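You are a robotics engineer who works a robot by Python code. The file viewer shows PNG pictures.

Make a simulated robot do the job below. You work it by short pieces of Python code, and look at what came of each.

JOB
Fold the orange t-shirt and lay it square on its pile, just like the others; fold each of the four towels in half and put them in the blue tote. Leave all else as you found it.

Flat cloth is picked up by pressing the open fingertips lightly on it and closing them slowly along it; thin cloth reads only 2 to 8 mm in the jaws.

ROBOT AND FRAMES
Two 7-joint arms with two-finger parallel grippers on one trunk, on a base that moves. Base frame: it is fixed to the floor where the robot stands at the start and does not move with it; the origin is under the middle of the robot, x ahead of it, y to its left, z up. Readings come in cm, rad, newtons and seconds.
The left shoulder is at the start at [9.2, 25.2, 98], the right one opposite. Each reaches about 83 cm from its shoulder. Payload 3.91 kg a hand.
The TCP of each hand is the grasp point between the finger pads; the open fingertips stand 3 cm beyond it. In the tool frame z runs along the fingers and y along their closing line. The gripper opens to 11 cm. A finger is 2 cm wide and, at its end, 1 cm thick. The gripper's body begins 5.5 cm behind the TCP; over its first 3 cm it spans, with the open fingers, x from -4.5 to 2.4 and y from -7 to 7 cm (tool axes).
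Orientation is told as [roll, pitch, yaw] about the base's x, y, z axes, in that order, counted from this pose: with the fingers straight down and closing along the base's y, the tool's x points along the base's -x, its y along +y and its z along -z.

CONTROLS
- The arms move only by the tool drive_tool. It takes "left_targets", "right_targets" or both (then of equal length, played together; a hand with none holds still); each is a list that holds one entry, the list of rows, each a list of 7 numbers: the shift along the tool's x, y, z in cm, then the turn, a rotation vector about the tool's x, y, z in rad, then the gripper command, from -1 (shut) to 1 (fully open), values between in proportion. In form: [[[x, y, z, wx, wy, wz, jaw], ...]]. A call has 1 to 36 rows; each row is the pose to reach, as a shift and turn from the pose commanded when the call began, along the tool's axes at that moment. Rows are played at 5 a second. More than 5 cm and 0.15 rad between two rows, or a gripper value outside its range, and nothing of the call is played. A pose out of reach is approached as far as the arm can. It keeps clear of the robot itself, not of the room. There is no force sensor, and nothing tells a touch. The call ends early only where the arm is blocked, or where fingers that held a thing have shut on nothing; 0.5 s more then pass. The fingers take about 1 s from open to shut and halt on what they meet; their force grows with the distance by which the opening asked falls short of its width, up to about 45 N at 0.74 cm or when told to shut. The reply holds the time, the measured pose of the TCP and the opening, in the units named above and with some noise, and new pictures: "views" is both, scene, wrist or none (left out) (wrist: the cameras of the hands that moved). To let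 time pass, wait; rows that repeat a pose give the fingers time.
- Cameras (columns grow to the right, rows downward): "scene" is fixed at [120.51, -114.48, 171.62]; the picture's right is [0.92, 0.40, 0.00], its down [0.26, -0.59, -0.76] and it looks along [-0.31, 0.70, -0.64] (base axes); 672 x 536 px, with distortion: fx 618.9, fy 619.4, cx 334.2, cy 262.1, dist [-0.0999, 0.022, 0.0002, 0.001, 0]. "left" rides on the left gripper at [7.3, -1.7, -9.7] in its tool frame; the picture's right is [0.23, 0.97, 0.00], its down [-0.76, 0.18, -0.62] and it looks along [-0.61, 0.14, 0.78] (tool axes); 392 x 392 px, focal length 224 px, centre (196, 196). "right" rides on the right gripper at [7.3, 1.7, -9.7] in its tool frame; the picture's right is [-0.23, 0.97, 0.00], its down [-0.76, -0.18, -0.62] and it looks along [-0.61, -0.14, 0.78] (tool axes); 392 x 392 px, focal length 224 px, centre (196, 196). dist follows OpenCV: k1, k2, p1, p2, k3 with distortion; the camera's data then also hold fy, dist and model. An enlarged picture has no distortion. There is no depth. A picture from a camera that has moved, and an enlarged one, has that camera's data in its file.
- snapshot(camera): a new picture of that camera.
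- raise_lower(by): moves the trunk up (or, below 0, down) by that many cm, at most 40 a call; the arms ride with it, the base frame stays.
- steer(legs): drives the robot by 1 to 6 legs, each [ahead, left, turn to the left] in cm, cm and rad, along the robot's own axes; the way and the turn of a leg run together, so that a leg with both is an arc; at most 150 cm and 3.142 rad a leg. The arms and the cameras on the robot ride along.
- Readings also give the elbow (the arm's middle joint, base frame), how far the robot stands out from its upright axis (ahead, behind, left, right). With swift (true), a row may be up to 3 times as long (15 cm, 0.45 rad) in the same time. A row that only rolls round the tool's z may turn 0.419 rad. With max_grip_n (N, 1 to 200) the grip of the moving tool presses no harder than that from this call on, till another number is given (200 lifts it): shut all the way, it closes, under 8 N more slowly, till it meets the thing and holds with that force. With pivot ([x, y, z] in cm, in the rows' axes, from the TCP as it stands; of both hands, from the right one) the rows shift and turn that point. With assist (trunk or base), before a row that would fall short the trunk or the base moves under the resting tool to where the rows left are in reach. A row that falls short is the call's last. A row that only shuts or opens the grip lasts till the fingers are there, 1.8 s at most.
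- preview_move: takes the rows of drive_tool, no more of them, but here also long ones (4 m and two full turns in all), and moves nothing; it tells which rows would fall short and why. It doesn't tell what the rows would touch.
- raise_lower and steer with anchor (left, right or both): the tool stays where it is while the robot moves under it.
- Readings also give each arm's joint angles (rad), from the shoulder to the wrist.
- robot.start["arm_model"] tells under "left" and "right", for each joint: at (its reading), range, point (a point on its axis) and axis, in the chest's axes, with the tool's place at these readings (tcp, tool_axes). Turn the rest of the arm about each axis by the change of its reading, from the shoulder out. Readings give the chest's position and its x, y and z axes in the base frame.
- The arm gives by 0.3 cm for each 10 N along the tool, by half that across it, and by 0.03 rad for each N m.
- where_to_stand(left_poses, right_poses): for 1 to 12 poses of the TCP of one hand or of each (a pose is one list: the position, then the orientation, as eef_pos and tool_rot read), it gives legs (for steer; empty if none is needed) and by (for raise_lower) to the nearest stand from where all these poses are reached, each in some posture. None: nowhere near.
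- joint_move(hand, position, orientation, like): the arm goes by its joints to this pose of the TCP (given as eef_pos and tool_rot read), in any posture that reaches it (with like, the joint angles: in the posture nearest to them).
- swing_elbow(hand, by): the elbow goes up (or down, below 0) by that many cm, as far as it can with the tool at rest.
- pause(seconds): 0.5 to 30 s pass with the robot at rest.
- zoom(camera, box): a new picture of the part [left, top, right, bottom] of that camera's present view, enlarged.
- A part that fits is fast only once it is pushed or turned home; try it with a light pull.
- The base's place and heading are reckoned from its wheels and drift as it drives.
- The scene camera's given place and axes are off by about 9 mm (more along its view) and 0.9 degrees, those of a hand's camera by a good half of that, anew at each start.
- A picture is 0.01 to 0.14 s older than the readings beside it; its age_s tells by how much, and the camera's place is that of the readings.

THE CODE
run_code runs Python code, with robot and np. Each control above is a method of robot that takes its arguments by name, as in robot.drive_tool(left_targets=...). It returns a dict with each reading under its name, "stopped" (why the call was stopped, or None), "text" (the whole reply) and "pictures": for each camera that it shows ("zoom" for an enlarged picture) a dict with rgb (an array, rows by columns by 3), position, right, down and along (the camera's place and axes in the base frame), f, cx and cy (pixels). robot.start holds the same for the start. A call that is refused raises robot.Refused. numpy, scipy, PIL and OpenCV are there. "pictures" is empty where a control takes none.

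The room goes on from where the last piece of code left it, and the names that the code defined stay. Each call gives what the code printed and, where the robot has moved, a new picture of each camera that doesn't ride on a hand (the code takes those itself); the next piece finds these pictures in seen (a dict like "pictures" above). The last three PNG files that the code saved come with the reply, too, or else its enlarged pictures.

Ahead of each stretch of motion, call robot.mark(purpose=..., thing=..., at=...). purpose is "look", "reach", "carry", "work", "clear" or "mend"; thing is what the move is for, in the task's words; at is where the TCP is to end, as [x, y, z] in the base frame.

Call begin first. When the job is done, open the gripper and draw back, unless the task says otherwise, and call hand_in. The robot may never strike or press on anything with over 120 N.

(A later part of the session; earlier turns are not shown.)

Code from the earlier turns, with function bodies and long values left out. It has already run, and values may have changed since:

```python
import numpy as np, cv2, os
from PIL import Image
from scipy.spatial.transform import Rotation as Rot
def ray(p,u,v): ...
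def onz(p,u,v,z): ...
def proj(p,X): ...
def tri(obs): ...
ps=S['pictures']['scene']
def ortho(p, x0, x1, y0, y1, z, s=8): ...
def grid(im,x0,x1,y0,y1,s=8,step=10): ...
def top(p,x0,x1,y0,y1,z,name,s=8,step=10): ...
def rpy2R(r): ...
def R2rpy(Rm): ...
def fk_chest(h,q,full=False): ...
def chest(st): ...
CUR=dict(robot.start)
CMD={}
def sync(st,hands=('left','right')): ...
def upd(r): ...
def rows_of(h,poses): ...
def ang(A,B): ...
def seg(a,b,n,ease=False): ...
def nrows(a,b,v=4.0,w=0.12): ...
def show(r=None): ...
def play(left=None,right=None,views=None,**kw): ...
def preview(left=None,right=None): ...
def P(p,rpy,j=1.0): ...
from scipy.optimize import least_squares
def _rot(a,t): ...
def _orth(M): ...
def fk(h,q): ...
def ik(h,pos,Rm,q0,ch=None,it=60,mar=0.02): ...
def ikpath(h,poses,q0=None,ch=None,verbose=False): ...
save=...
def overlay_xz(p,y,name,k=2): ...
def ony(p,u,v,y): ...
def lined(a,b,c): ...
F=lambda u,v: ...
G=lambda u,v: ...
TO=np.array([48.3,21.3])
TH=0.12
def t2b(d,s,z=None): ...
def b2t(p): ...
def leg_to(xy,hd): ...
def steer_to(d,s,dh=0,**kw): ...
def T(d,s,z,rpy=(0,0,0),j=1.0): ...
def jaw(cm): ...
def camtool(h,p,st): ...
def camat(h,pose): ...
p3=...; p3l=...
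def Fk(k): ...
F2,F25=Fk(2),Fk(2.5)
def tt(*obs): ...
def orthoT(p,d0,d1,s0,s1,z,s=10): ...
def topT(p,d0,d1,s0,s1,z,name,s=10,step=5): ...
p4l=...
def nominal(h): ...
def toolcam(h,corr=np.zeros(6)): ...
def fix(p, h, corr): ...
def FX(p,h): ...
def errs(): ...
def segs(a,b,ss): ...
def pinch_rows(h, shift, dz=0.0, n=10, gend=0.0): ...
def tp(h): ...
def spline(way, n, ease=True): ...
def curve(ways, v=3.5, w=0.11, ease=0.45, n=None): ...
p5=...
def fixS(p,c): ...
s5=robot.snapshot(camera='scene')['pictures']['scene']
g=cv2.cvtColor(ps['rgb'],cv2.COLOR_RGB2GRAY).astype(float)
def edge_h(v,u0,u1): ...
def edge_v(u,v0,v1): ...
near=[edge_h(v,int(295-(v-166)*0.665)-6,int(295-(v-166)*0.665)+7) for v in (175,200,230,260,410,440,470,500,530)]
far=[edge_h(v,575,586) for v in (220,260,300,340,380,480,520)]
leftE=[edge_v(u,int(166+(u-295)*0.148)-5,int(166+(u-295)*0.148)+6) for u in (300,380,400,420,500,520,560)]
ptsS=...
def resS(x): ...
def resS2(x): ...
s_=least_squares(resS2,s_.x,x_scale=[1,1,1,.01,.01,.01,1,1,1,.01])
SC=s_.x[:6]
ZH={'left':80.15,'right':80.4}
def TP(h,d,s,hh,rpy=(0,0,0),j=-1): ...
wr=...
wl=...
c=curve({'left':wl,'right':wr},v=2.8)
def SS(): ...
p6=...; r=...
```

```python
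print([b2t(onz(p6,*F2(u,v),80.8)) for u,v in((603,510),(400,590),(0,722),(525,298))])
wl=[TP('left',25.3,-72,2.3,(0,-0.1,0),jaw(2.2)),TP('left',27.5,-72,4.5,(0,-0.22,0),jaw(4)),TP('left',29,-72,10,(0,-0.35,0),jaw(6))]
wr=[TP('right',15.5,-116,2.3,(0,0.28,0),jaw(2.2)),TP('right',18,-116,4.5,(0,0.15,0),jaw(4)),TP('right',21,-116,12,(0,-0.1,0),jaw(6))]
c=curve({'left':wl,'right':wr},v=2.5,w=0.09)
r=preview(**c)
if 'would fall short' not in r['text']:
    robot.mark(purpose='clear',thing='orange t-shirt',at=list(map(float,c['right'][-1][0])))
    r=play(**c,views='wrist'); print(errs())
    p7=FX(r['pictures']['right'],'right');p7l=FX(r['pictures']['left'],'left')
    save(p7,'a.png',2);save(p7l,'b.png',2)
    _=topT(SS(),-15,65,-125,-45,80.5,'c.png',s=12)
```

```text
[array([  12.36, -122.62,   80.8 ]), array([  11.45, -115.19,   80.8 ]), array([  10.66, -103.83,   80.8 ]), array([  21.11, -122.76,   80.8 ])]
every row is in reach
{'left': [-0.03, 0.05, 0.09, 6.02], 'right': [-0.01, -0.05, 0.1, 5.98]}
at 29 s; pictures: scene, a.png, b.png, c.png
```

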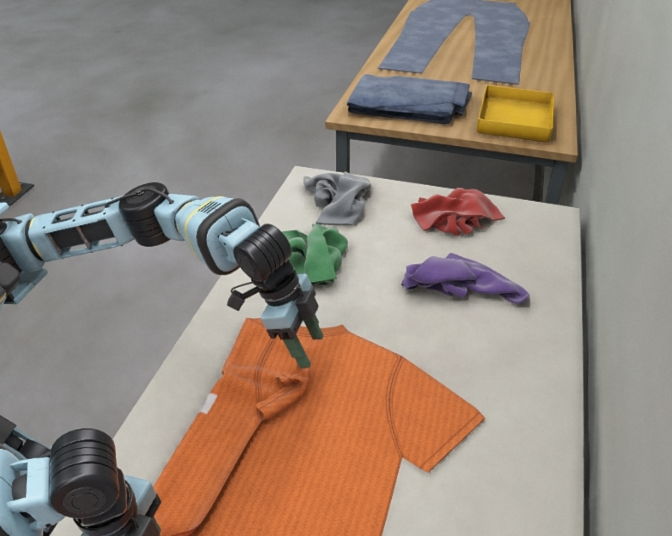

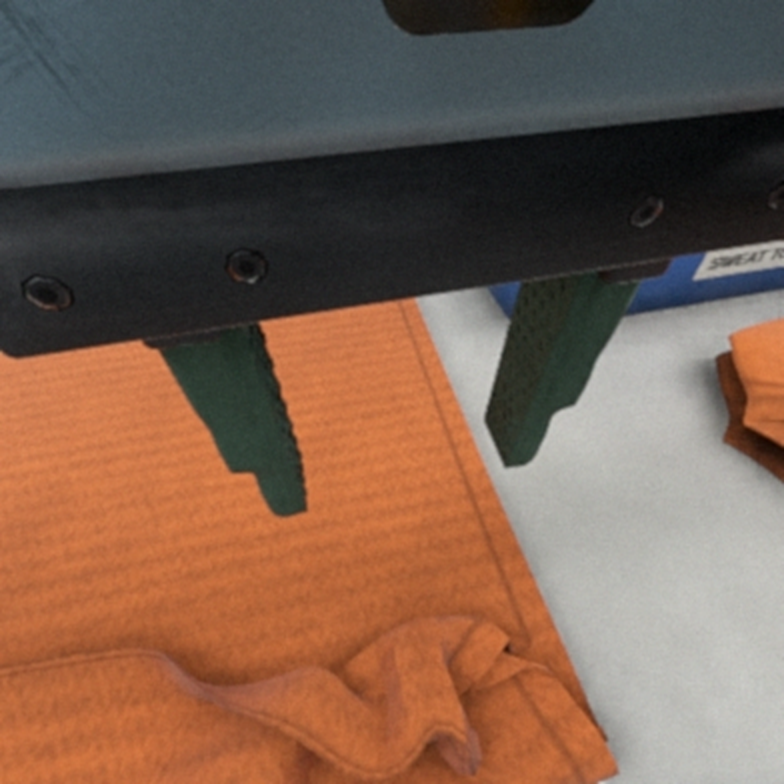

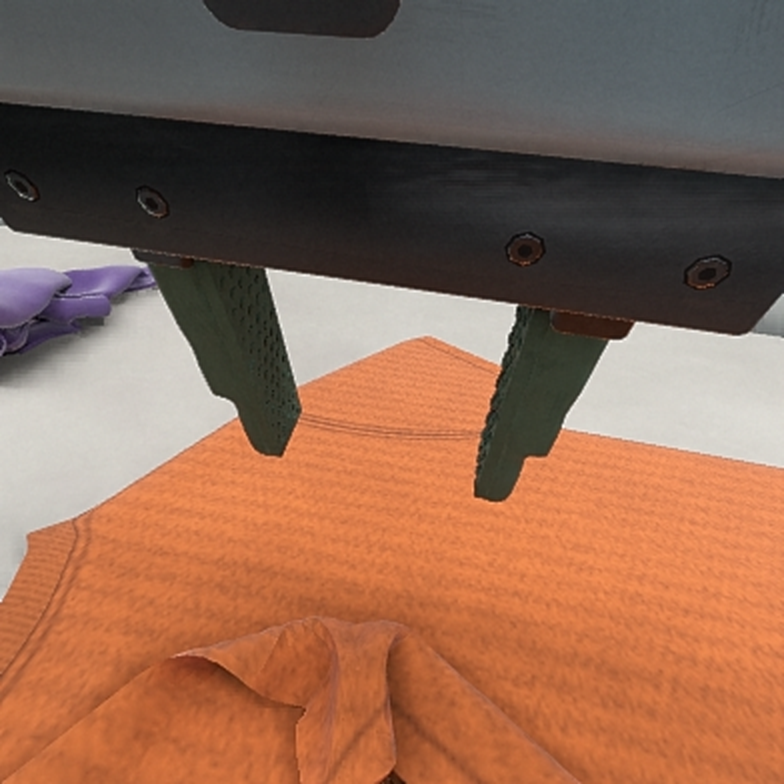

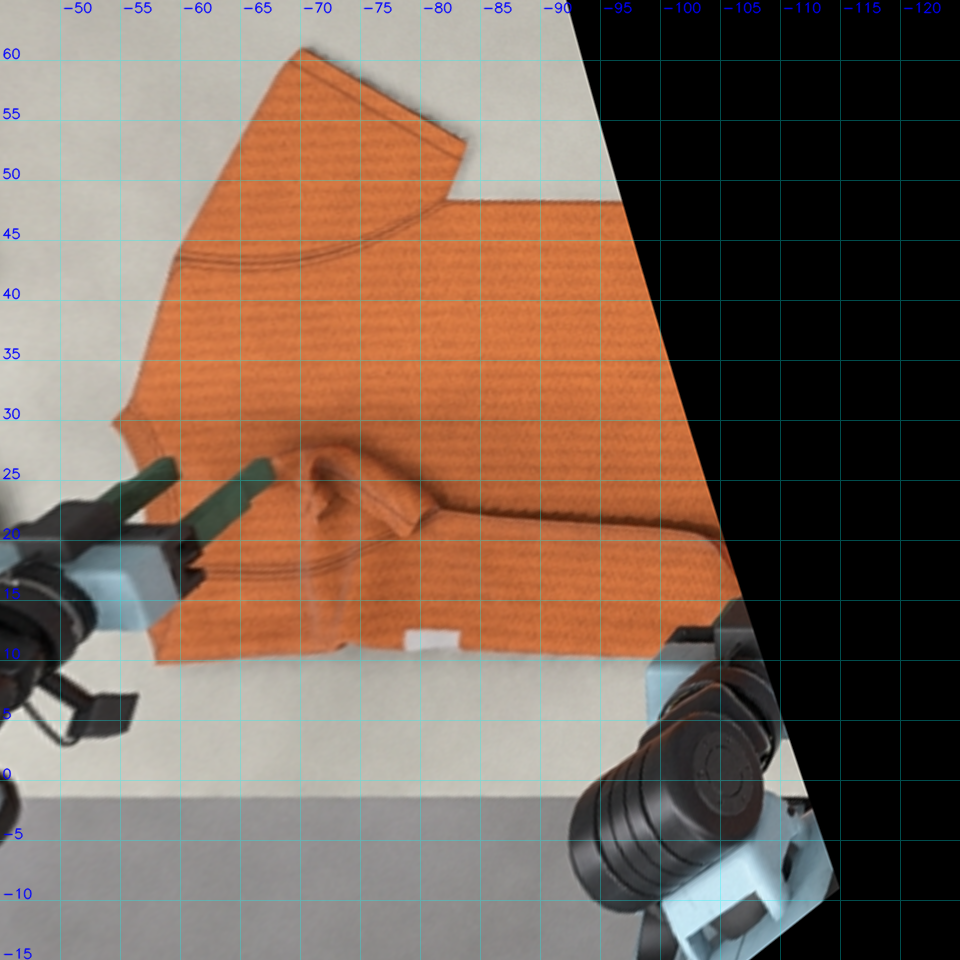

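```python
def ZS(box):
    return fixS(robot.zoom(camera='scene',box=box)['pictures']['zoom'],SC)
za=ZS([210,330,340,440]); save(za,'a.png',1.8,False)
zb=robot.zoom(camera='right',box=[60,0,260,130])['pictures']['zoom']; save(zb,'b.png',2.5)
_=topT(p7,0,40,-135,-95,81,'c.png',s=22,step=2)
```

```text
at 29 s; pictures: a.png, b.png, c.png
```

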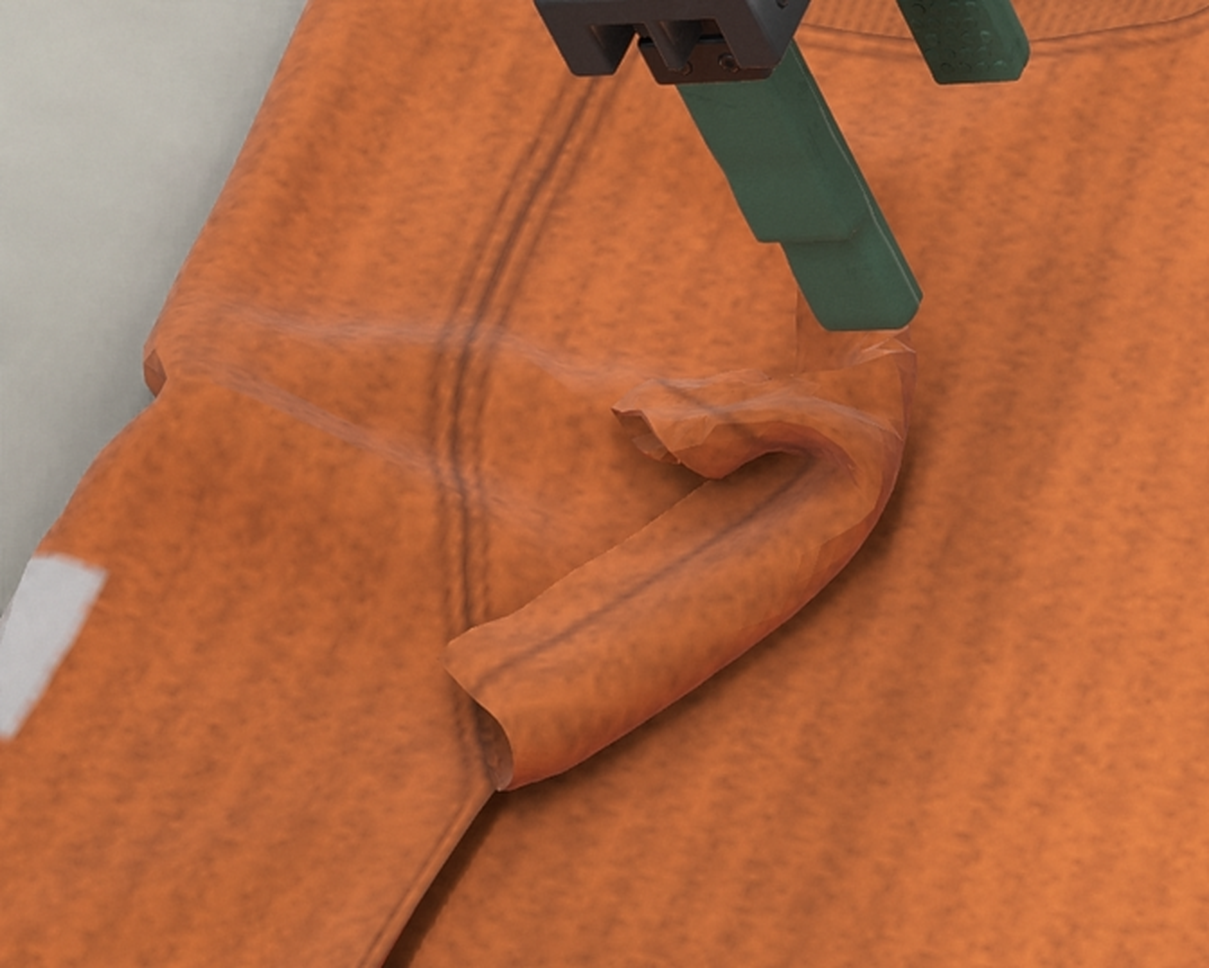

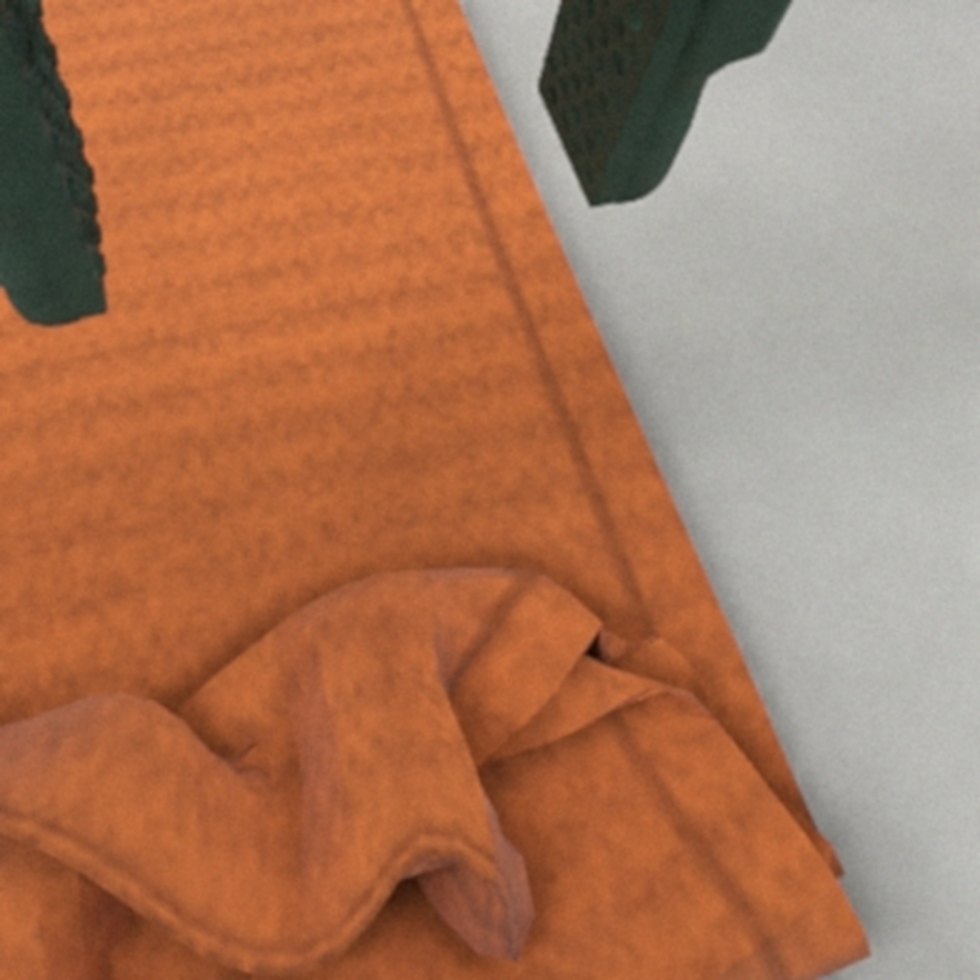

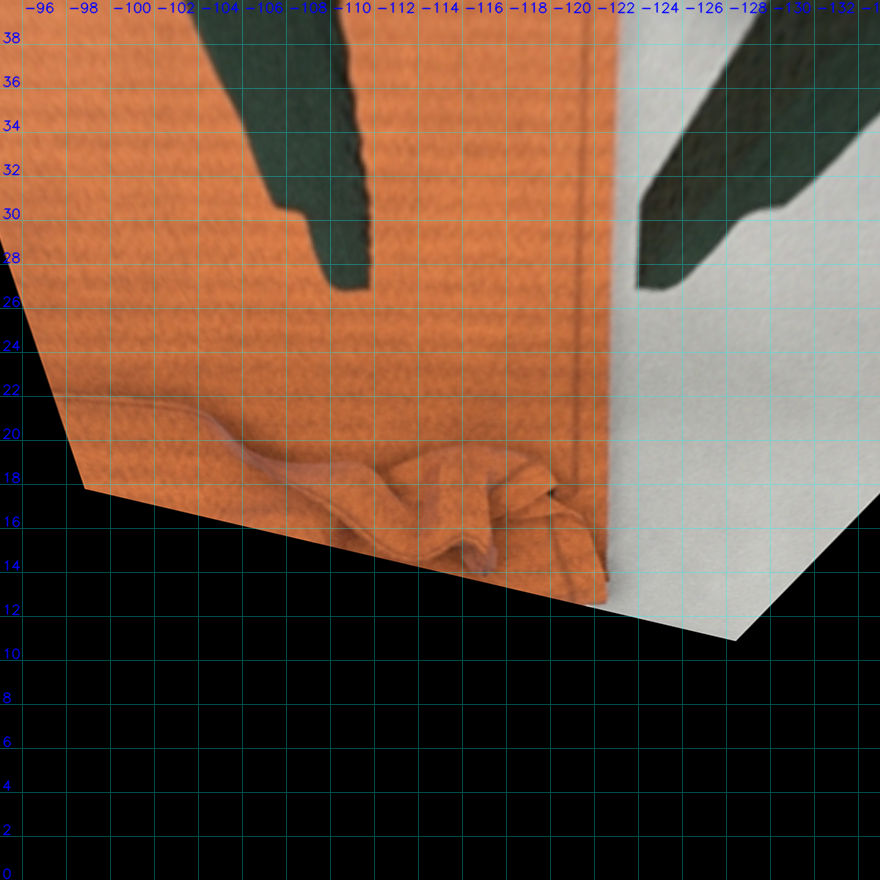

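```python
robot.mark(purpose='mend',thing='orange t-shirt',at=list(map(float,CMD['left'][0])))
r=steer_to(-31,-97,-0.2,anchor='both'); show()
r=robot.raise_lower(by=8,anchor='both'); upd(r); sync(r); show(); print(r['chest axes'],r['stands out'],r['trunk travel left (down, up)'])
print(tp('left'),tp('right'))
```

```text
base in table frame [-31.72 -96.7 ] -0.202
left [ 84.72 -47.31  93.  ] [ 0.   -0.35  0.11] gap 6.02 err [0. 0. 0.] q [ 2.62  1.16 -1.66  1.95  1.53 -1.58  0.97] elb [ 57.31 -26.5  104.02]
right [ 82.54 -91.86  95.42] [-0.   -0.1   0.11] gap 5.98 err [0. 0. 0.] q [ 2.57  0.41 -1.57  1.58 -1.33  1.66 -2.16] elb [  64.4  -117.8   109.12]
t 32.4 base [28.38, -78.5, -0.082] chest [36.3, -79.45, 99.22] stopped None
left [ 84.79 -47.33  92.91] [ 0.   -0.34  0.11] gap 6.02 err [0. 0. 0.] q [ 2.42  1.16 -1.76  1.97  1.41 -1.41  1.01] elb [ 56.49 -26.41 109.7 ]
right [ 82.57 -91.86  95.31] [-0.   -0.1   0.11] gap 5.98 err [0. 0. 0.] q [ 2.39  0.42 -1.66  1.61 -1.43  1.52 -2.15] elb [  63.99 -117.99  113.4 ]
t 34.3 base [28.39, -78.5, -0.082] chest [34.83, -79.33, 106.89] stopped None
[[0.8403, -0.0719, -0.5374], [0.0853, 0.9964, 0.0], [0.5354, -0.0458, 0.8434]] [59.0, 31.0, 62.0, 43.0] [-31.9, 19.5]
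[ 28.01 -72.5   92.91] [  20.48 -116.45   95.31]
at 34 s; pictures: scene
```

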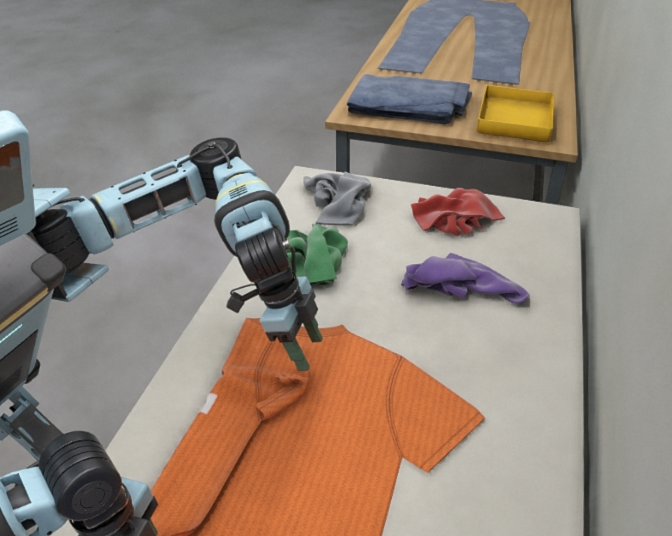

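```python
c=curve({'left':[TP('left',19.0,-72.8,6,(0,-0.75,0),jaw(4.5))],'right':[TP('right',11,-116.7,6,(0,-0.75,0),jaw(4.5))]},v=3.5)
print(ikpath('left',c['left']),ikpath('right',c['right']))
def go(c,purpose=None,thing=None,views=None,**kw):
    r=robot.preview_move(**{h+'_targets':[rows_of(h,x if len(x)<=36 else [x[i] for i in np.round(np.linspace(0,len(x)-1,36)).astype(int)])] for h,x in c.items()})
    if 'would fall short' in r['text']:
        print('NOT MOVED:',r['text']); raise RuntimeError('short')
    if purpose: robot.mark(purpose=purpose,thing=thing,at=list(map(float,list(c.values())[-1][-1][0])))
    r=play(**c,views=views,**kw); print(errs()); return r
def HP(h): return FX(robot.snapshot(camera=h)['pictures'][h],h)
r=go(c,'mend','orange t-shirt')
p8,p8l=HP('right'),HP('left'); save(p8,'a.png',2.5);save(p8l,'b.png',2.5)
```

```text
(array([ 2.23,  1.41, -1.79,  2.49,  0.81, -1.32,  1.41]), np.float64(3.7985255515891807), array([ 49.69, -22.82, 105.94])) (array([ 2.32,  0.65, -1.89,  2.49, -2.4 ,  1.43, -1.37]), np.float64(0.231626915794627), array([  60.63, -124.79,  110.11]))
NOT MOVED: left hand would fall short: row 5, 6 (row 5: joint 4 at its end (1 is at the shoulder); short by 0.7 cm and 0.017 rad; the last pose is in reach with the trunk moved by 10.0 cm; with assist the robot looks for a place from which the rows are in reach)
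Traceback (most recent call last):
  File "code27", line 11, in <module>
    r=go(c,'mend','orange t-shirt')
  File "code27", line 7, in go
    print('NOT MOVED:',r['text']); raise RuntimeError('short')
                                   ^^^^^^^^^^^^^^^^^^^^^^^^^^^
RuntimeError: short
at 34 s; pictures: scene
```

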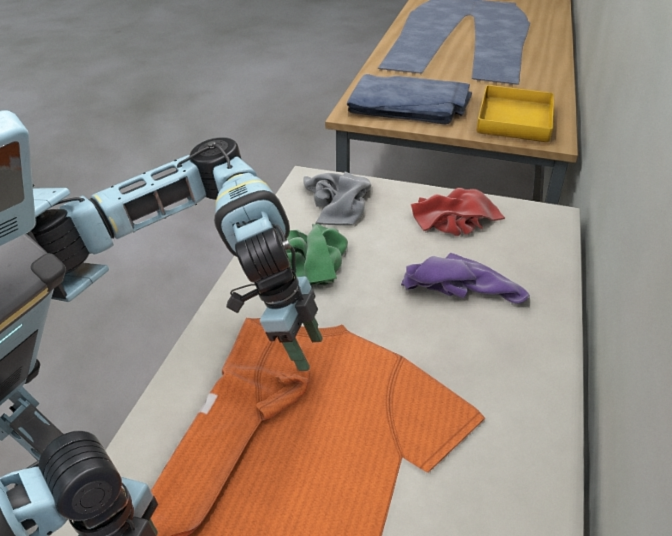

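```python
for pit in(-0.6,-0.7):
    print(pit,ik('left',*TP('left',23,-72.5,1,(0,pit,0))[:2],CUR['left_joint angles']),ik('right',*TP('right',15,-116.5,1,(0,pit,0))[:2],CUR['right_joint angles']))
print(ik('left',*TP('left',31,-72.5,3,(0,0.5,0))[:2],CUR['left_joint angles']),ik('right',*TP('right',21,-120,3,(0,0.5,0))[:2],CUR['right_joint angles']))
c=curve({'left':[TP('left',20.5,-72.8,6,(0,-0.55,0),jaw(4.5))],'right':[TP('right',12.5,-116.7,6,(0,-0.6,0),jaw(4.5))]},v=3.5)
r=go(c,'mend','orange t-shirt')
def HP(h): return FX(robot.snapshot(camera=h)['pictures'][h],h)
p8,p8l=HP('right'),HP('left'); save(p8,'a.png',2.5);save(p8l,'b.png',2.5)
```

```text
-0.6 (array([ 2.23,  1.34, -1.92,  2.36,  0.8 , -1.22,  1.41]), np.float64(0.000650941810821338), np.float64(2.1138804350403716e-05), array([ 51.77, -23.63, 105.75])) (array([ 2.24,  0.61, -1.9 ,  2.26, -2.3 ,  1.29, -1.52]), np.float64(9.529924691760169e-05), np.float64(9.731925982958309e-06), array([  61.75, -123.63,  107.84]))
-0.7 (array([ 2.19,  1.36, -1.94,  2.41,  0.62, -1.22,  1.49]), np.float64(0.0009169940352677845), np.float64(2.4358744194396133e-05), array([ 51.19, -23.39, 105.27])) (array([ 2.22,  0.61, -1.93,  2.31, -2.46,  1.32, -1.44]), np.float64(0.0005856420926594713), np.float64(6.307602650075977e-05), array([  61.67, -123.81,  107.05]))
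(array([ 2.3 ,  0.61, -2.1 ,  0.9 ,  2.15, -1.78,  0.4 ]), np.float64(0.0005091823650198149), np.float64(5.781207974135445e-05), array([ 68.61, -39.88, 108.93])) (array([ 2.27,  0.11, -2.03,  0.87, -0.95,  1.78, -2.68]), np.float64(1.7431601815544383e-05), np.float64(8.658169747192822e-07), array([  67.41, -108.48,  108.87]))
{'left': [0.0, 0.02, 0.08, 4.42], 'right': [-0.05, -0.02, 0.08, 4.39]}
at 36 s; pictures: scene, a.png, b.png
```

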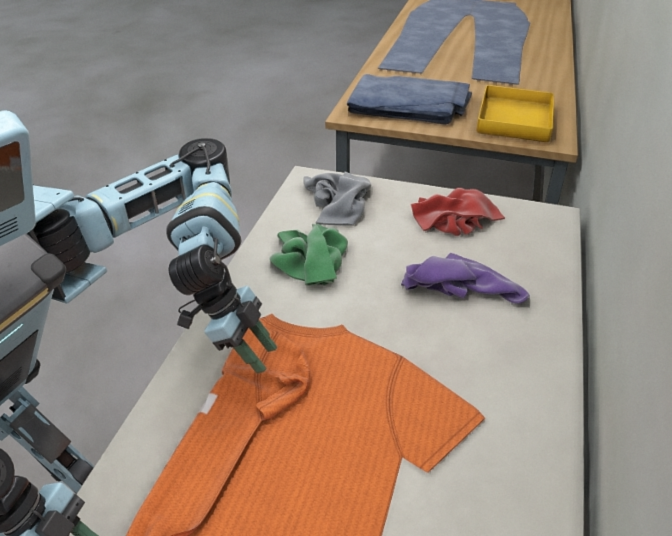

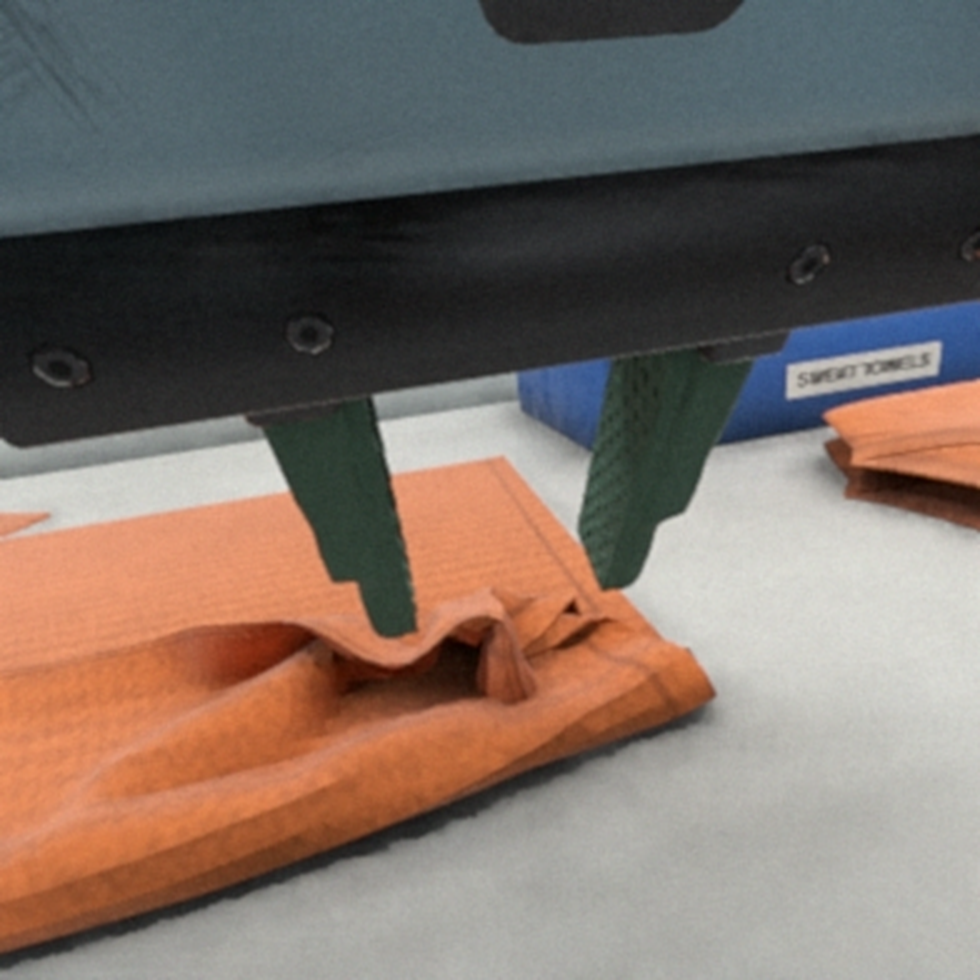

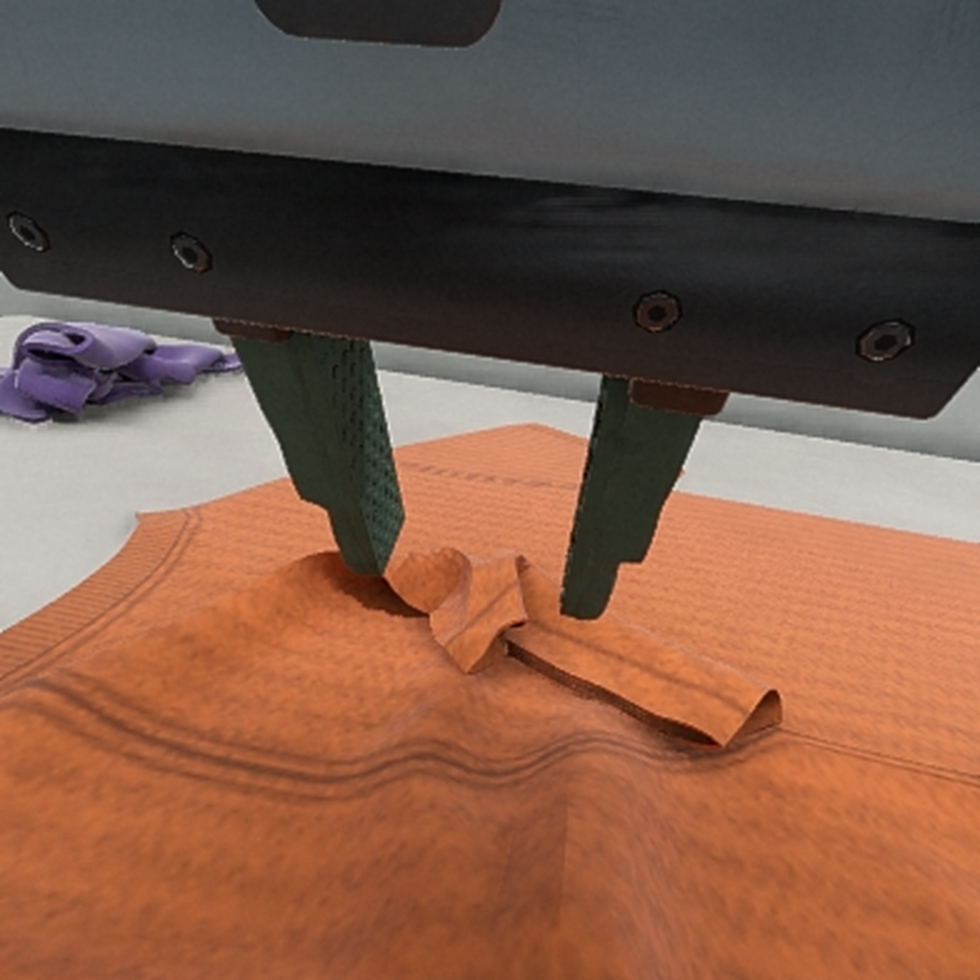

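```python
TO0=TO.copy();TH0=TH
def toW(p,to=None,th=None):
    to=TO if to is None else to; th=TH if th is None else th
    Rz=Rot.from_euler('z',-th).as_matrix(); q=dict(p)
    q['position']=Rz@(np.array(p['position'])-np.r_[to,0])
    for k in('right','down','along'): q[k]=Rz@np.array(p[k])
    return q
def SW(box=None):
    p=robot.snapshot(camera='scene')['pictures']['scene'] if box is None else robot.zoom(camera='scene',box=box)['pictures']['zoom']
    return toW(fixS(p,SC),TO0,TH0)
def HW(h): return toW(HP(h))
def HZ(h,box):
    # box in flipped 392 px picture; returns zoom in table frame
    l,t,r_,b=box
    z=robot.zoom(camera=h,box=[392-r_,392-b,392-l,392-t])['pictures']['zoom']
    return toW(FX(z,h))
def toolW(h,st=None):
    st=st or CUR
    return b2t(np.array(st[h+'_eef_pos'])),Rot.from_euler('z',-TH).as_matrix()@rpy2R(st[h+'_tool_rot']),st[h+'_finger_gap']
def wire(im,p,h,k=1,col=(255,255,0)):
    pos,Rm,gap=toolW(h)
    for sg in(1,-1):
        c=[[x,sg*(gap/2+y),z] for z in(3,0.5) for x,y in((1,0),(-1,0),(-1,1),(1,1))]
        uv=(proj(p,pos+np.array(c)@Rm.T)*k-0.5)
        for a,b in((0,1),(1,2),(2,3),(3,0),(0,4),(1,5),(2,6),(3,7)):
            cv2.line(im,tuple(np.round(uv[a]*16).astype(int).tolist()),tuple(np.round(uv[b]*16).astype(int).tolist()),col,1,cv2.LINE_AA,4)
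def big(p,k): return np.ascontiguousarray(cv2.resize(np.ascontiguousarray(p['rgb']),None,fx=k,fy=k,interpolation=cv2.INTER_CUBIC))
z9=SW([215,310,330,420]); im=big(z9,1.8); wire(im,z9,'left',1.8); Image.fromarray(im).save('a.png')
z10=SW([0,440,115,536]); im=big(z10,1.8); wire(im,z10,'right',1.8); Image.fromarray(im).save('b.png')
w8,w8l,w7,w7l=toW(p8),toW(p8l),toW(p7),toW(p7l)
print('pile collar far',tri([(w7,*F2(724,440)),(w8,*F25(845,498))]),onz(w7,*F2(724,440),80.3),onz(w8,*F25(845,498),80.3))
print('collar far tip', onz(w7l,*F2(27,534),80.4),onz(w8l,*F25(136,513),80.4))
print('far sleeve tip', onz(w7l,*F2(426,336),80.4),onz(w8l,*F25(532,423),80.4))
print('far hem',onz(w8,*F25(503,457),80.3))
```

```text
pile collar far (array([  25.92, -138.94,   80.31]), [np.float64(0.02050894262980258), np.float64(0.020508942629849838)]) [  25.92 -138.97   80.3 ] [  25.92 -138.91   80.3 ]
collar far tip [ 29.07 -54.71  80.4 ] [ 29.03 -54.79  80.4 ]
far sleeve tip [ 59.1  -70.32  80.4 ] [ 59.78 -70.39  80.4 ]
far hem [  48.47 -123.81   80.3 ]
at 36 s; pictures: a.png, b.png
```

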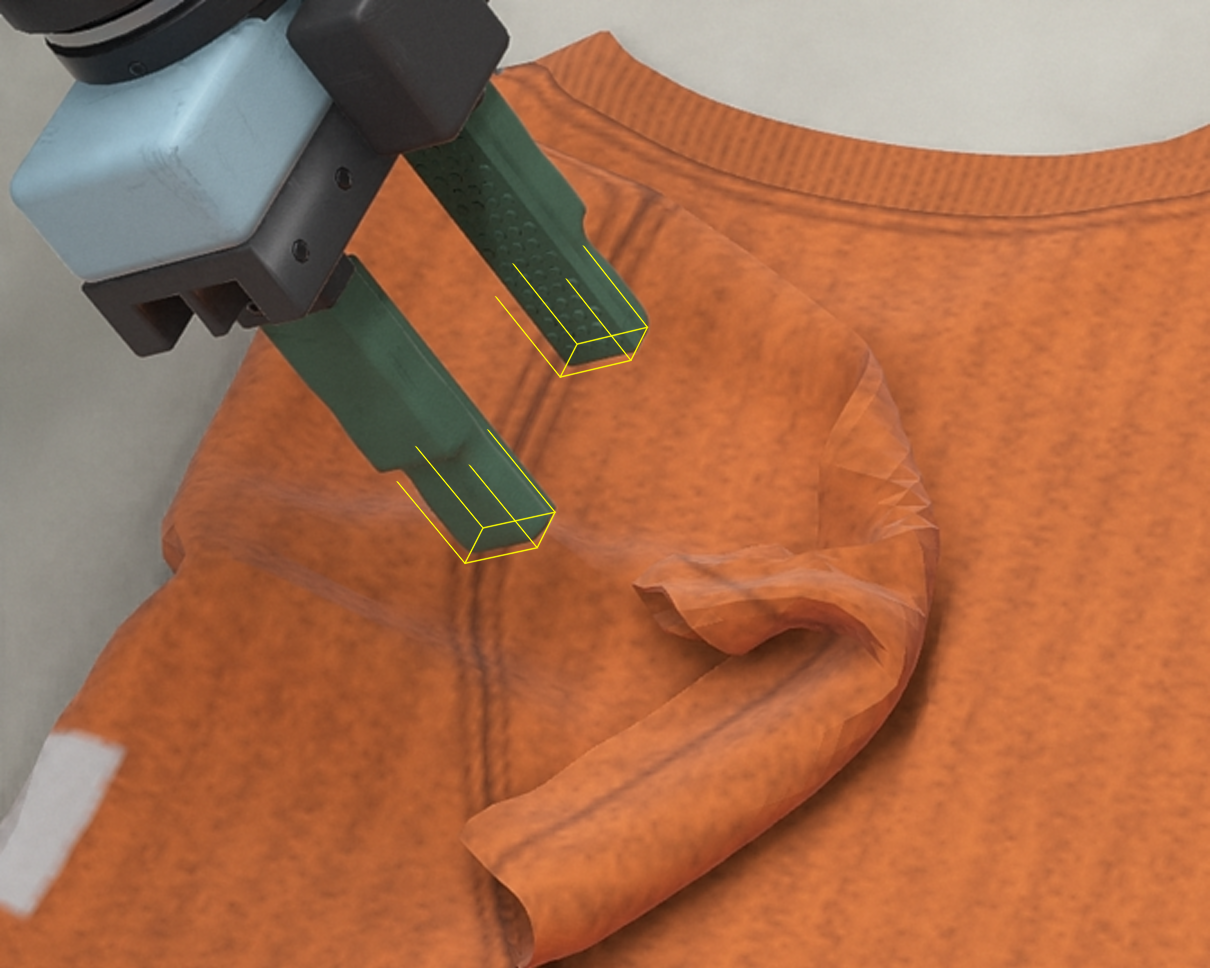

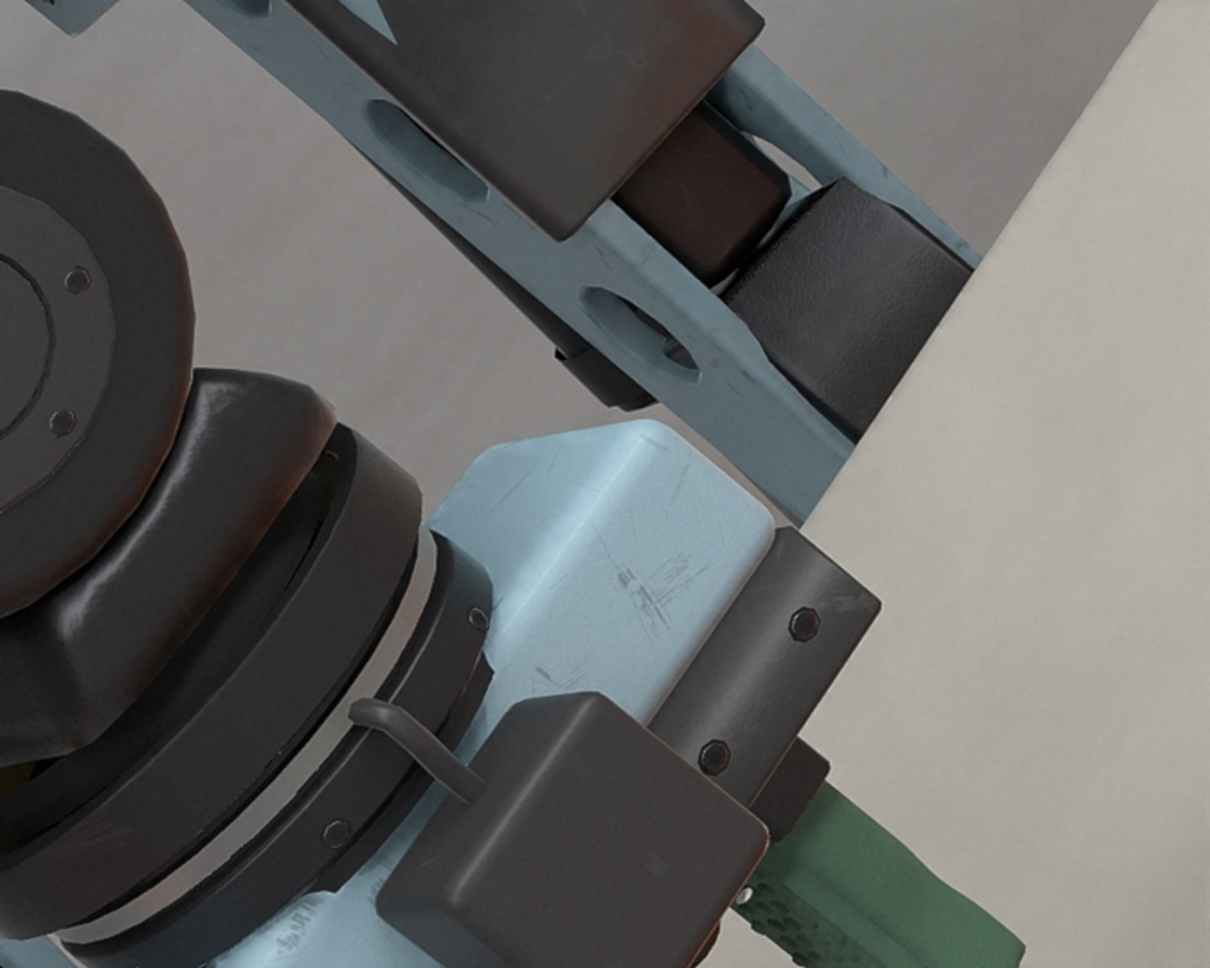

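```python
def tw(*o):
    X,res=tri(o); return X,np.round(res,2)
print('sleeve tip',tw((z9,635/1.8,585/1.8),(w8l,*F25(470,674))))
print('lobe',tw((z9,740/1.8,652/1.8),(w8l,*F25(525,622))))
print('low corner',tw((z9,462/1.8,832/1.8),(w8l,*F25(722,747))))
print('seam on ridge',tw((z9,505/1.8,465/1.8),(w8l,*F25(430,768))))
print('hem pleat',tw((w7,*F2(440,728)),(w8,*F25(480,618))))
print('hem tip',tw((w7,*F2(472,778)),(w8,*F25(522,700))))
print('hem sag',tw((w7,*F2(380,778)),(w8,*F25(390,667))))
print('hem fold corner',tw((w7,*F2(617,772)),(w8,*F25(716,695))))
print('fold edge',[onz(w8,*F25(u,v),80.6) for u,v in((716,700),(520,772),(300,855),(0,950))])
```

```text
sleeve tip (array([ 21.73, -72.61,  81.62]), array([0.2, 0.2]))
lobe (array([ 24.65, -73.91,  81.9 ]), array([0.18, 0.18]))
low corner (array([ 20.69, -79.88,  81.87]), array([0.12, 0.12]))
seam on ridge (array([ 17.92, -71.86,  82.49]), array([1.03, 1.03]))
hem pleat (array([  15.18, -116.07,   83.89]), array([0.15, 0.15]))
hem tip (array([  13.7 , -116.89,   81.77]), array([0.06, 0.06]))
hem sag (array([  14.37, -113.42,   83.42]), array([0.09, 0.09]))
hem fold corner (array([  12.59, -122.47,   81.22]), array([0.08, 0.08]))
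fold edge [array([  13.08, -122.86,   80.6 ]), array([  12.27, -116.39,   80.6 ]), array([  11.47, -110.52,   80.6 ]), array([  11.06, -103.98,   80.6 ])]
at 36 s; pictures: none, as the robot has not moved
```

```python
c=curve({'left':[TP('left',22.4,-72.8,3,(0,-0.66,0),jaw(3.6)),TP('left',23.2,-72.8,1.6,(0,-0.68,0),jaw(3.6))],
         'right':[TP('right',13.8,-116.6,3.8,(0,-0.66,0),jaw(3.2)),TP('right',14.8,-116.6,2.3,(0,-0.68,0),jaw(3.2))]},v=1.6)
for h in c:
    p,Rm,j=c[h][-1]; c[h]+=[(p,Rm,j+(-1-j)*s) for s in(0.3,0.6,1,1)]
r=go(c,'mend','orange t-shirt')
save(HP('right'),'a.png',2);save(HP('left'),'b.png',2); save(SW([215,310,330,420]),'c.png',1.3,False)
```

```text
{'left': [-0.03, -0.0, 0.03, 0.44], 'right': [-0.01, 0.04, 0.04, 0.2]}
at 48 s; pictures: scene, a.png, b.png, c.png
```

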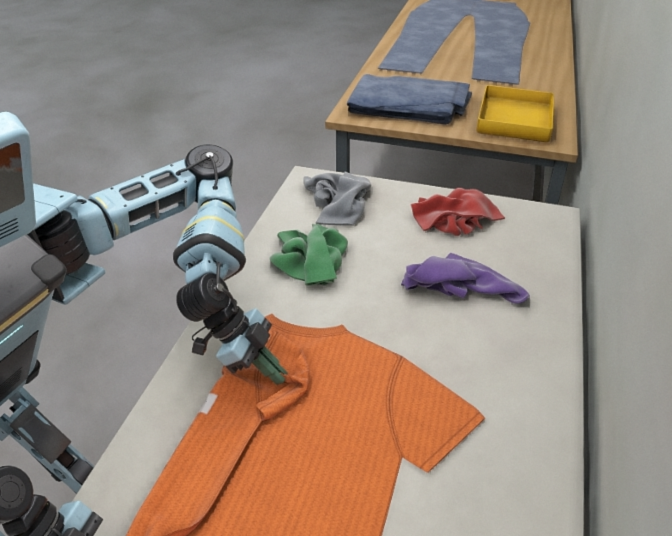

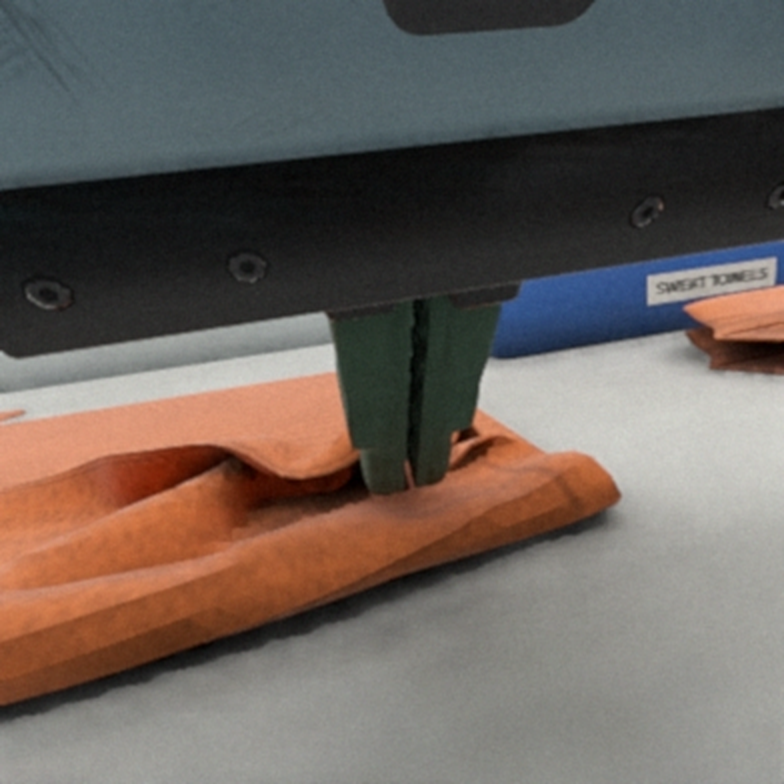

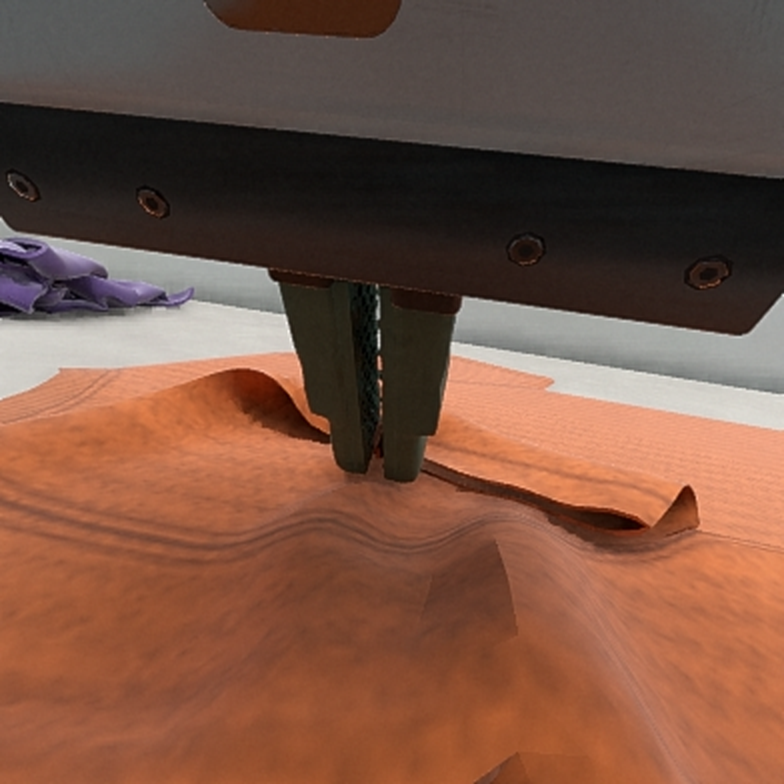

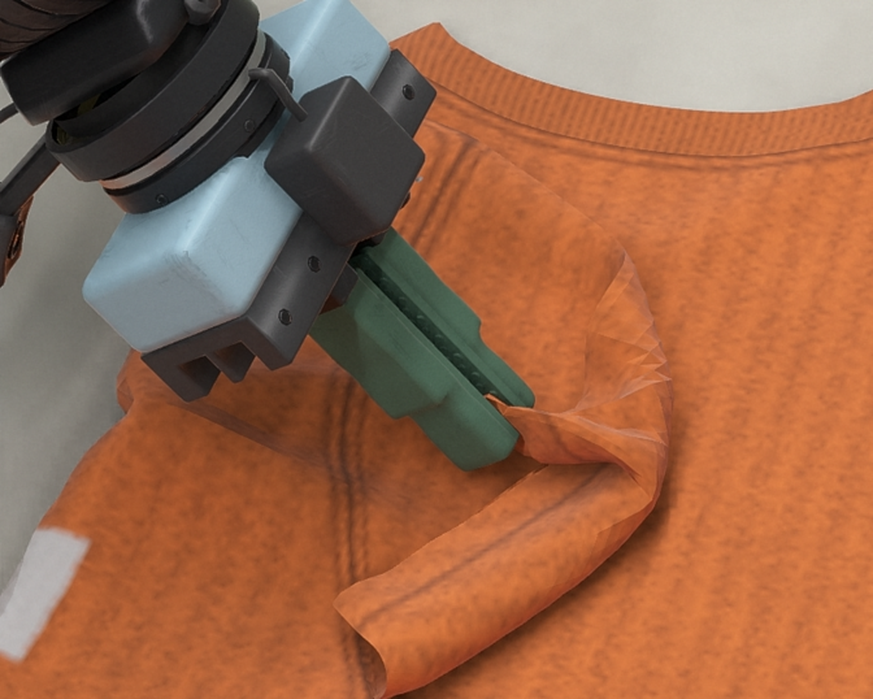

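```python
wl=[TP('left',24.3,-72.6,4.7,(0,-0.4,0)),TP('left',27,-72,6.5,(0,-0.05,0)),TP('left',30,-71.5,5.4,(0,0.28,0)),TP('left',31.6,-71.2,3,(0,0.5,0))]
wr=[TP('right',12.8,-118.5,6.5,(0,-0.45,0)),TP('right',10.8,-121,10,(0,-0.1,0)),TP('right',15.5,-121.3,7.3,(0,0.28,0)),TP('right',20.2,-121,3,(0,0.55,0))]
c=curve({'left':wl,'right':wr},v=2.5,w=0.11)
r=go(c,'mend','orange t-shirt')
w9=HW('right');save(w9,'a.png',2);save(HP('left'),'b.png',2); save(SW([190,300,350,440]),'c.png',1.5,False)
```

```text
{'left': [0.02, 0.0, 0.03, 0.41], 'right': [0.08, -0.02, 0.09, 0.2]}
at 51 s; pictures: scene, a.png, b.png, c.png
```

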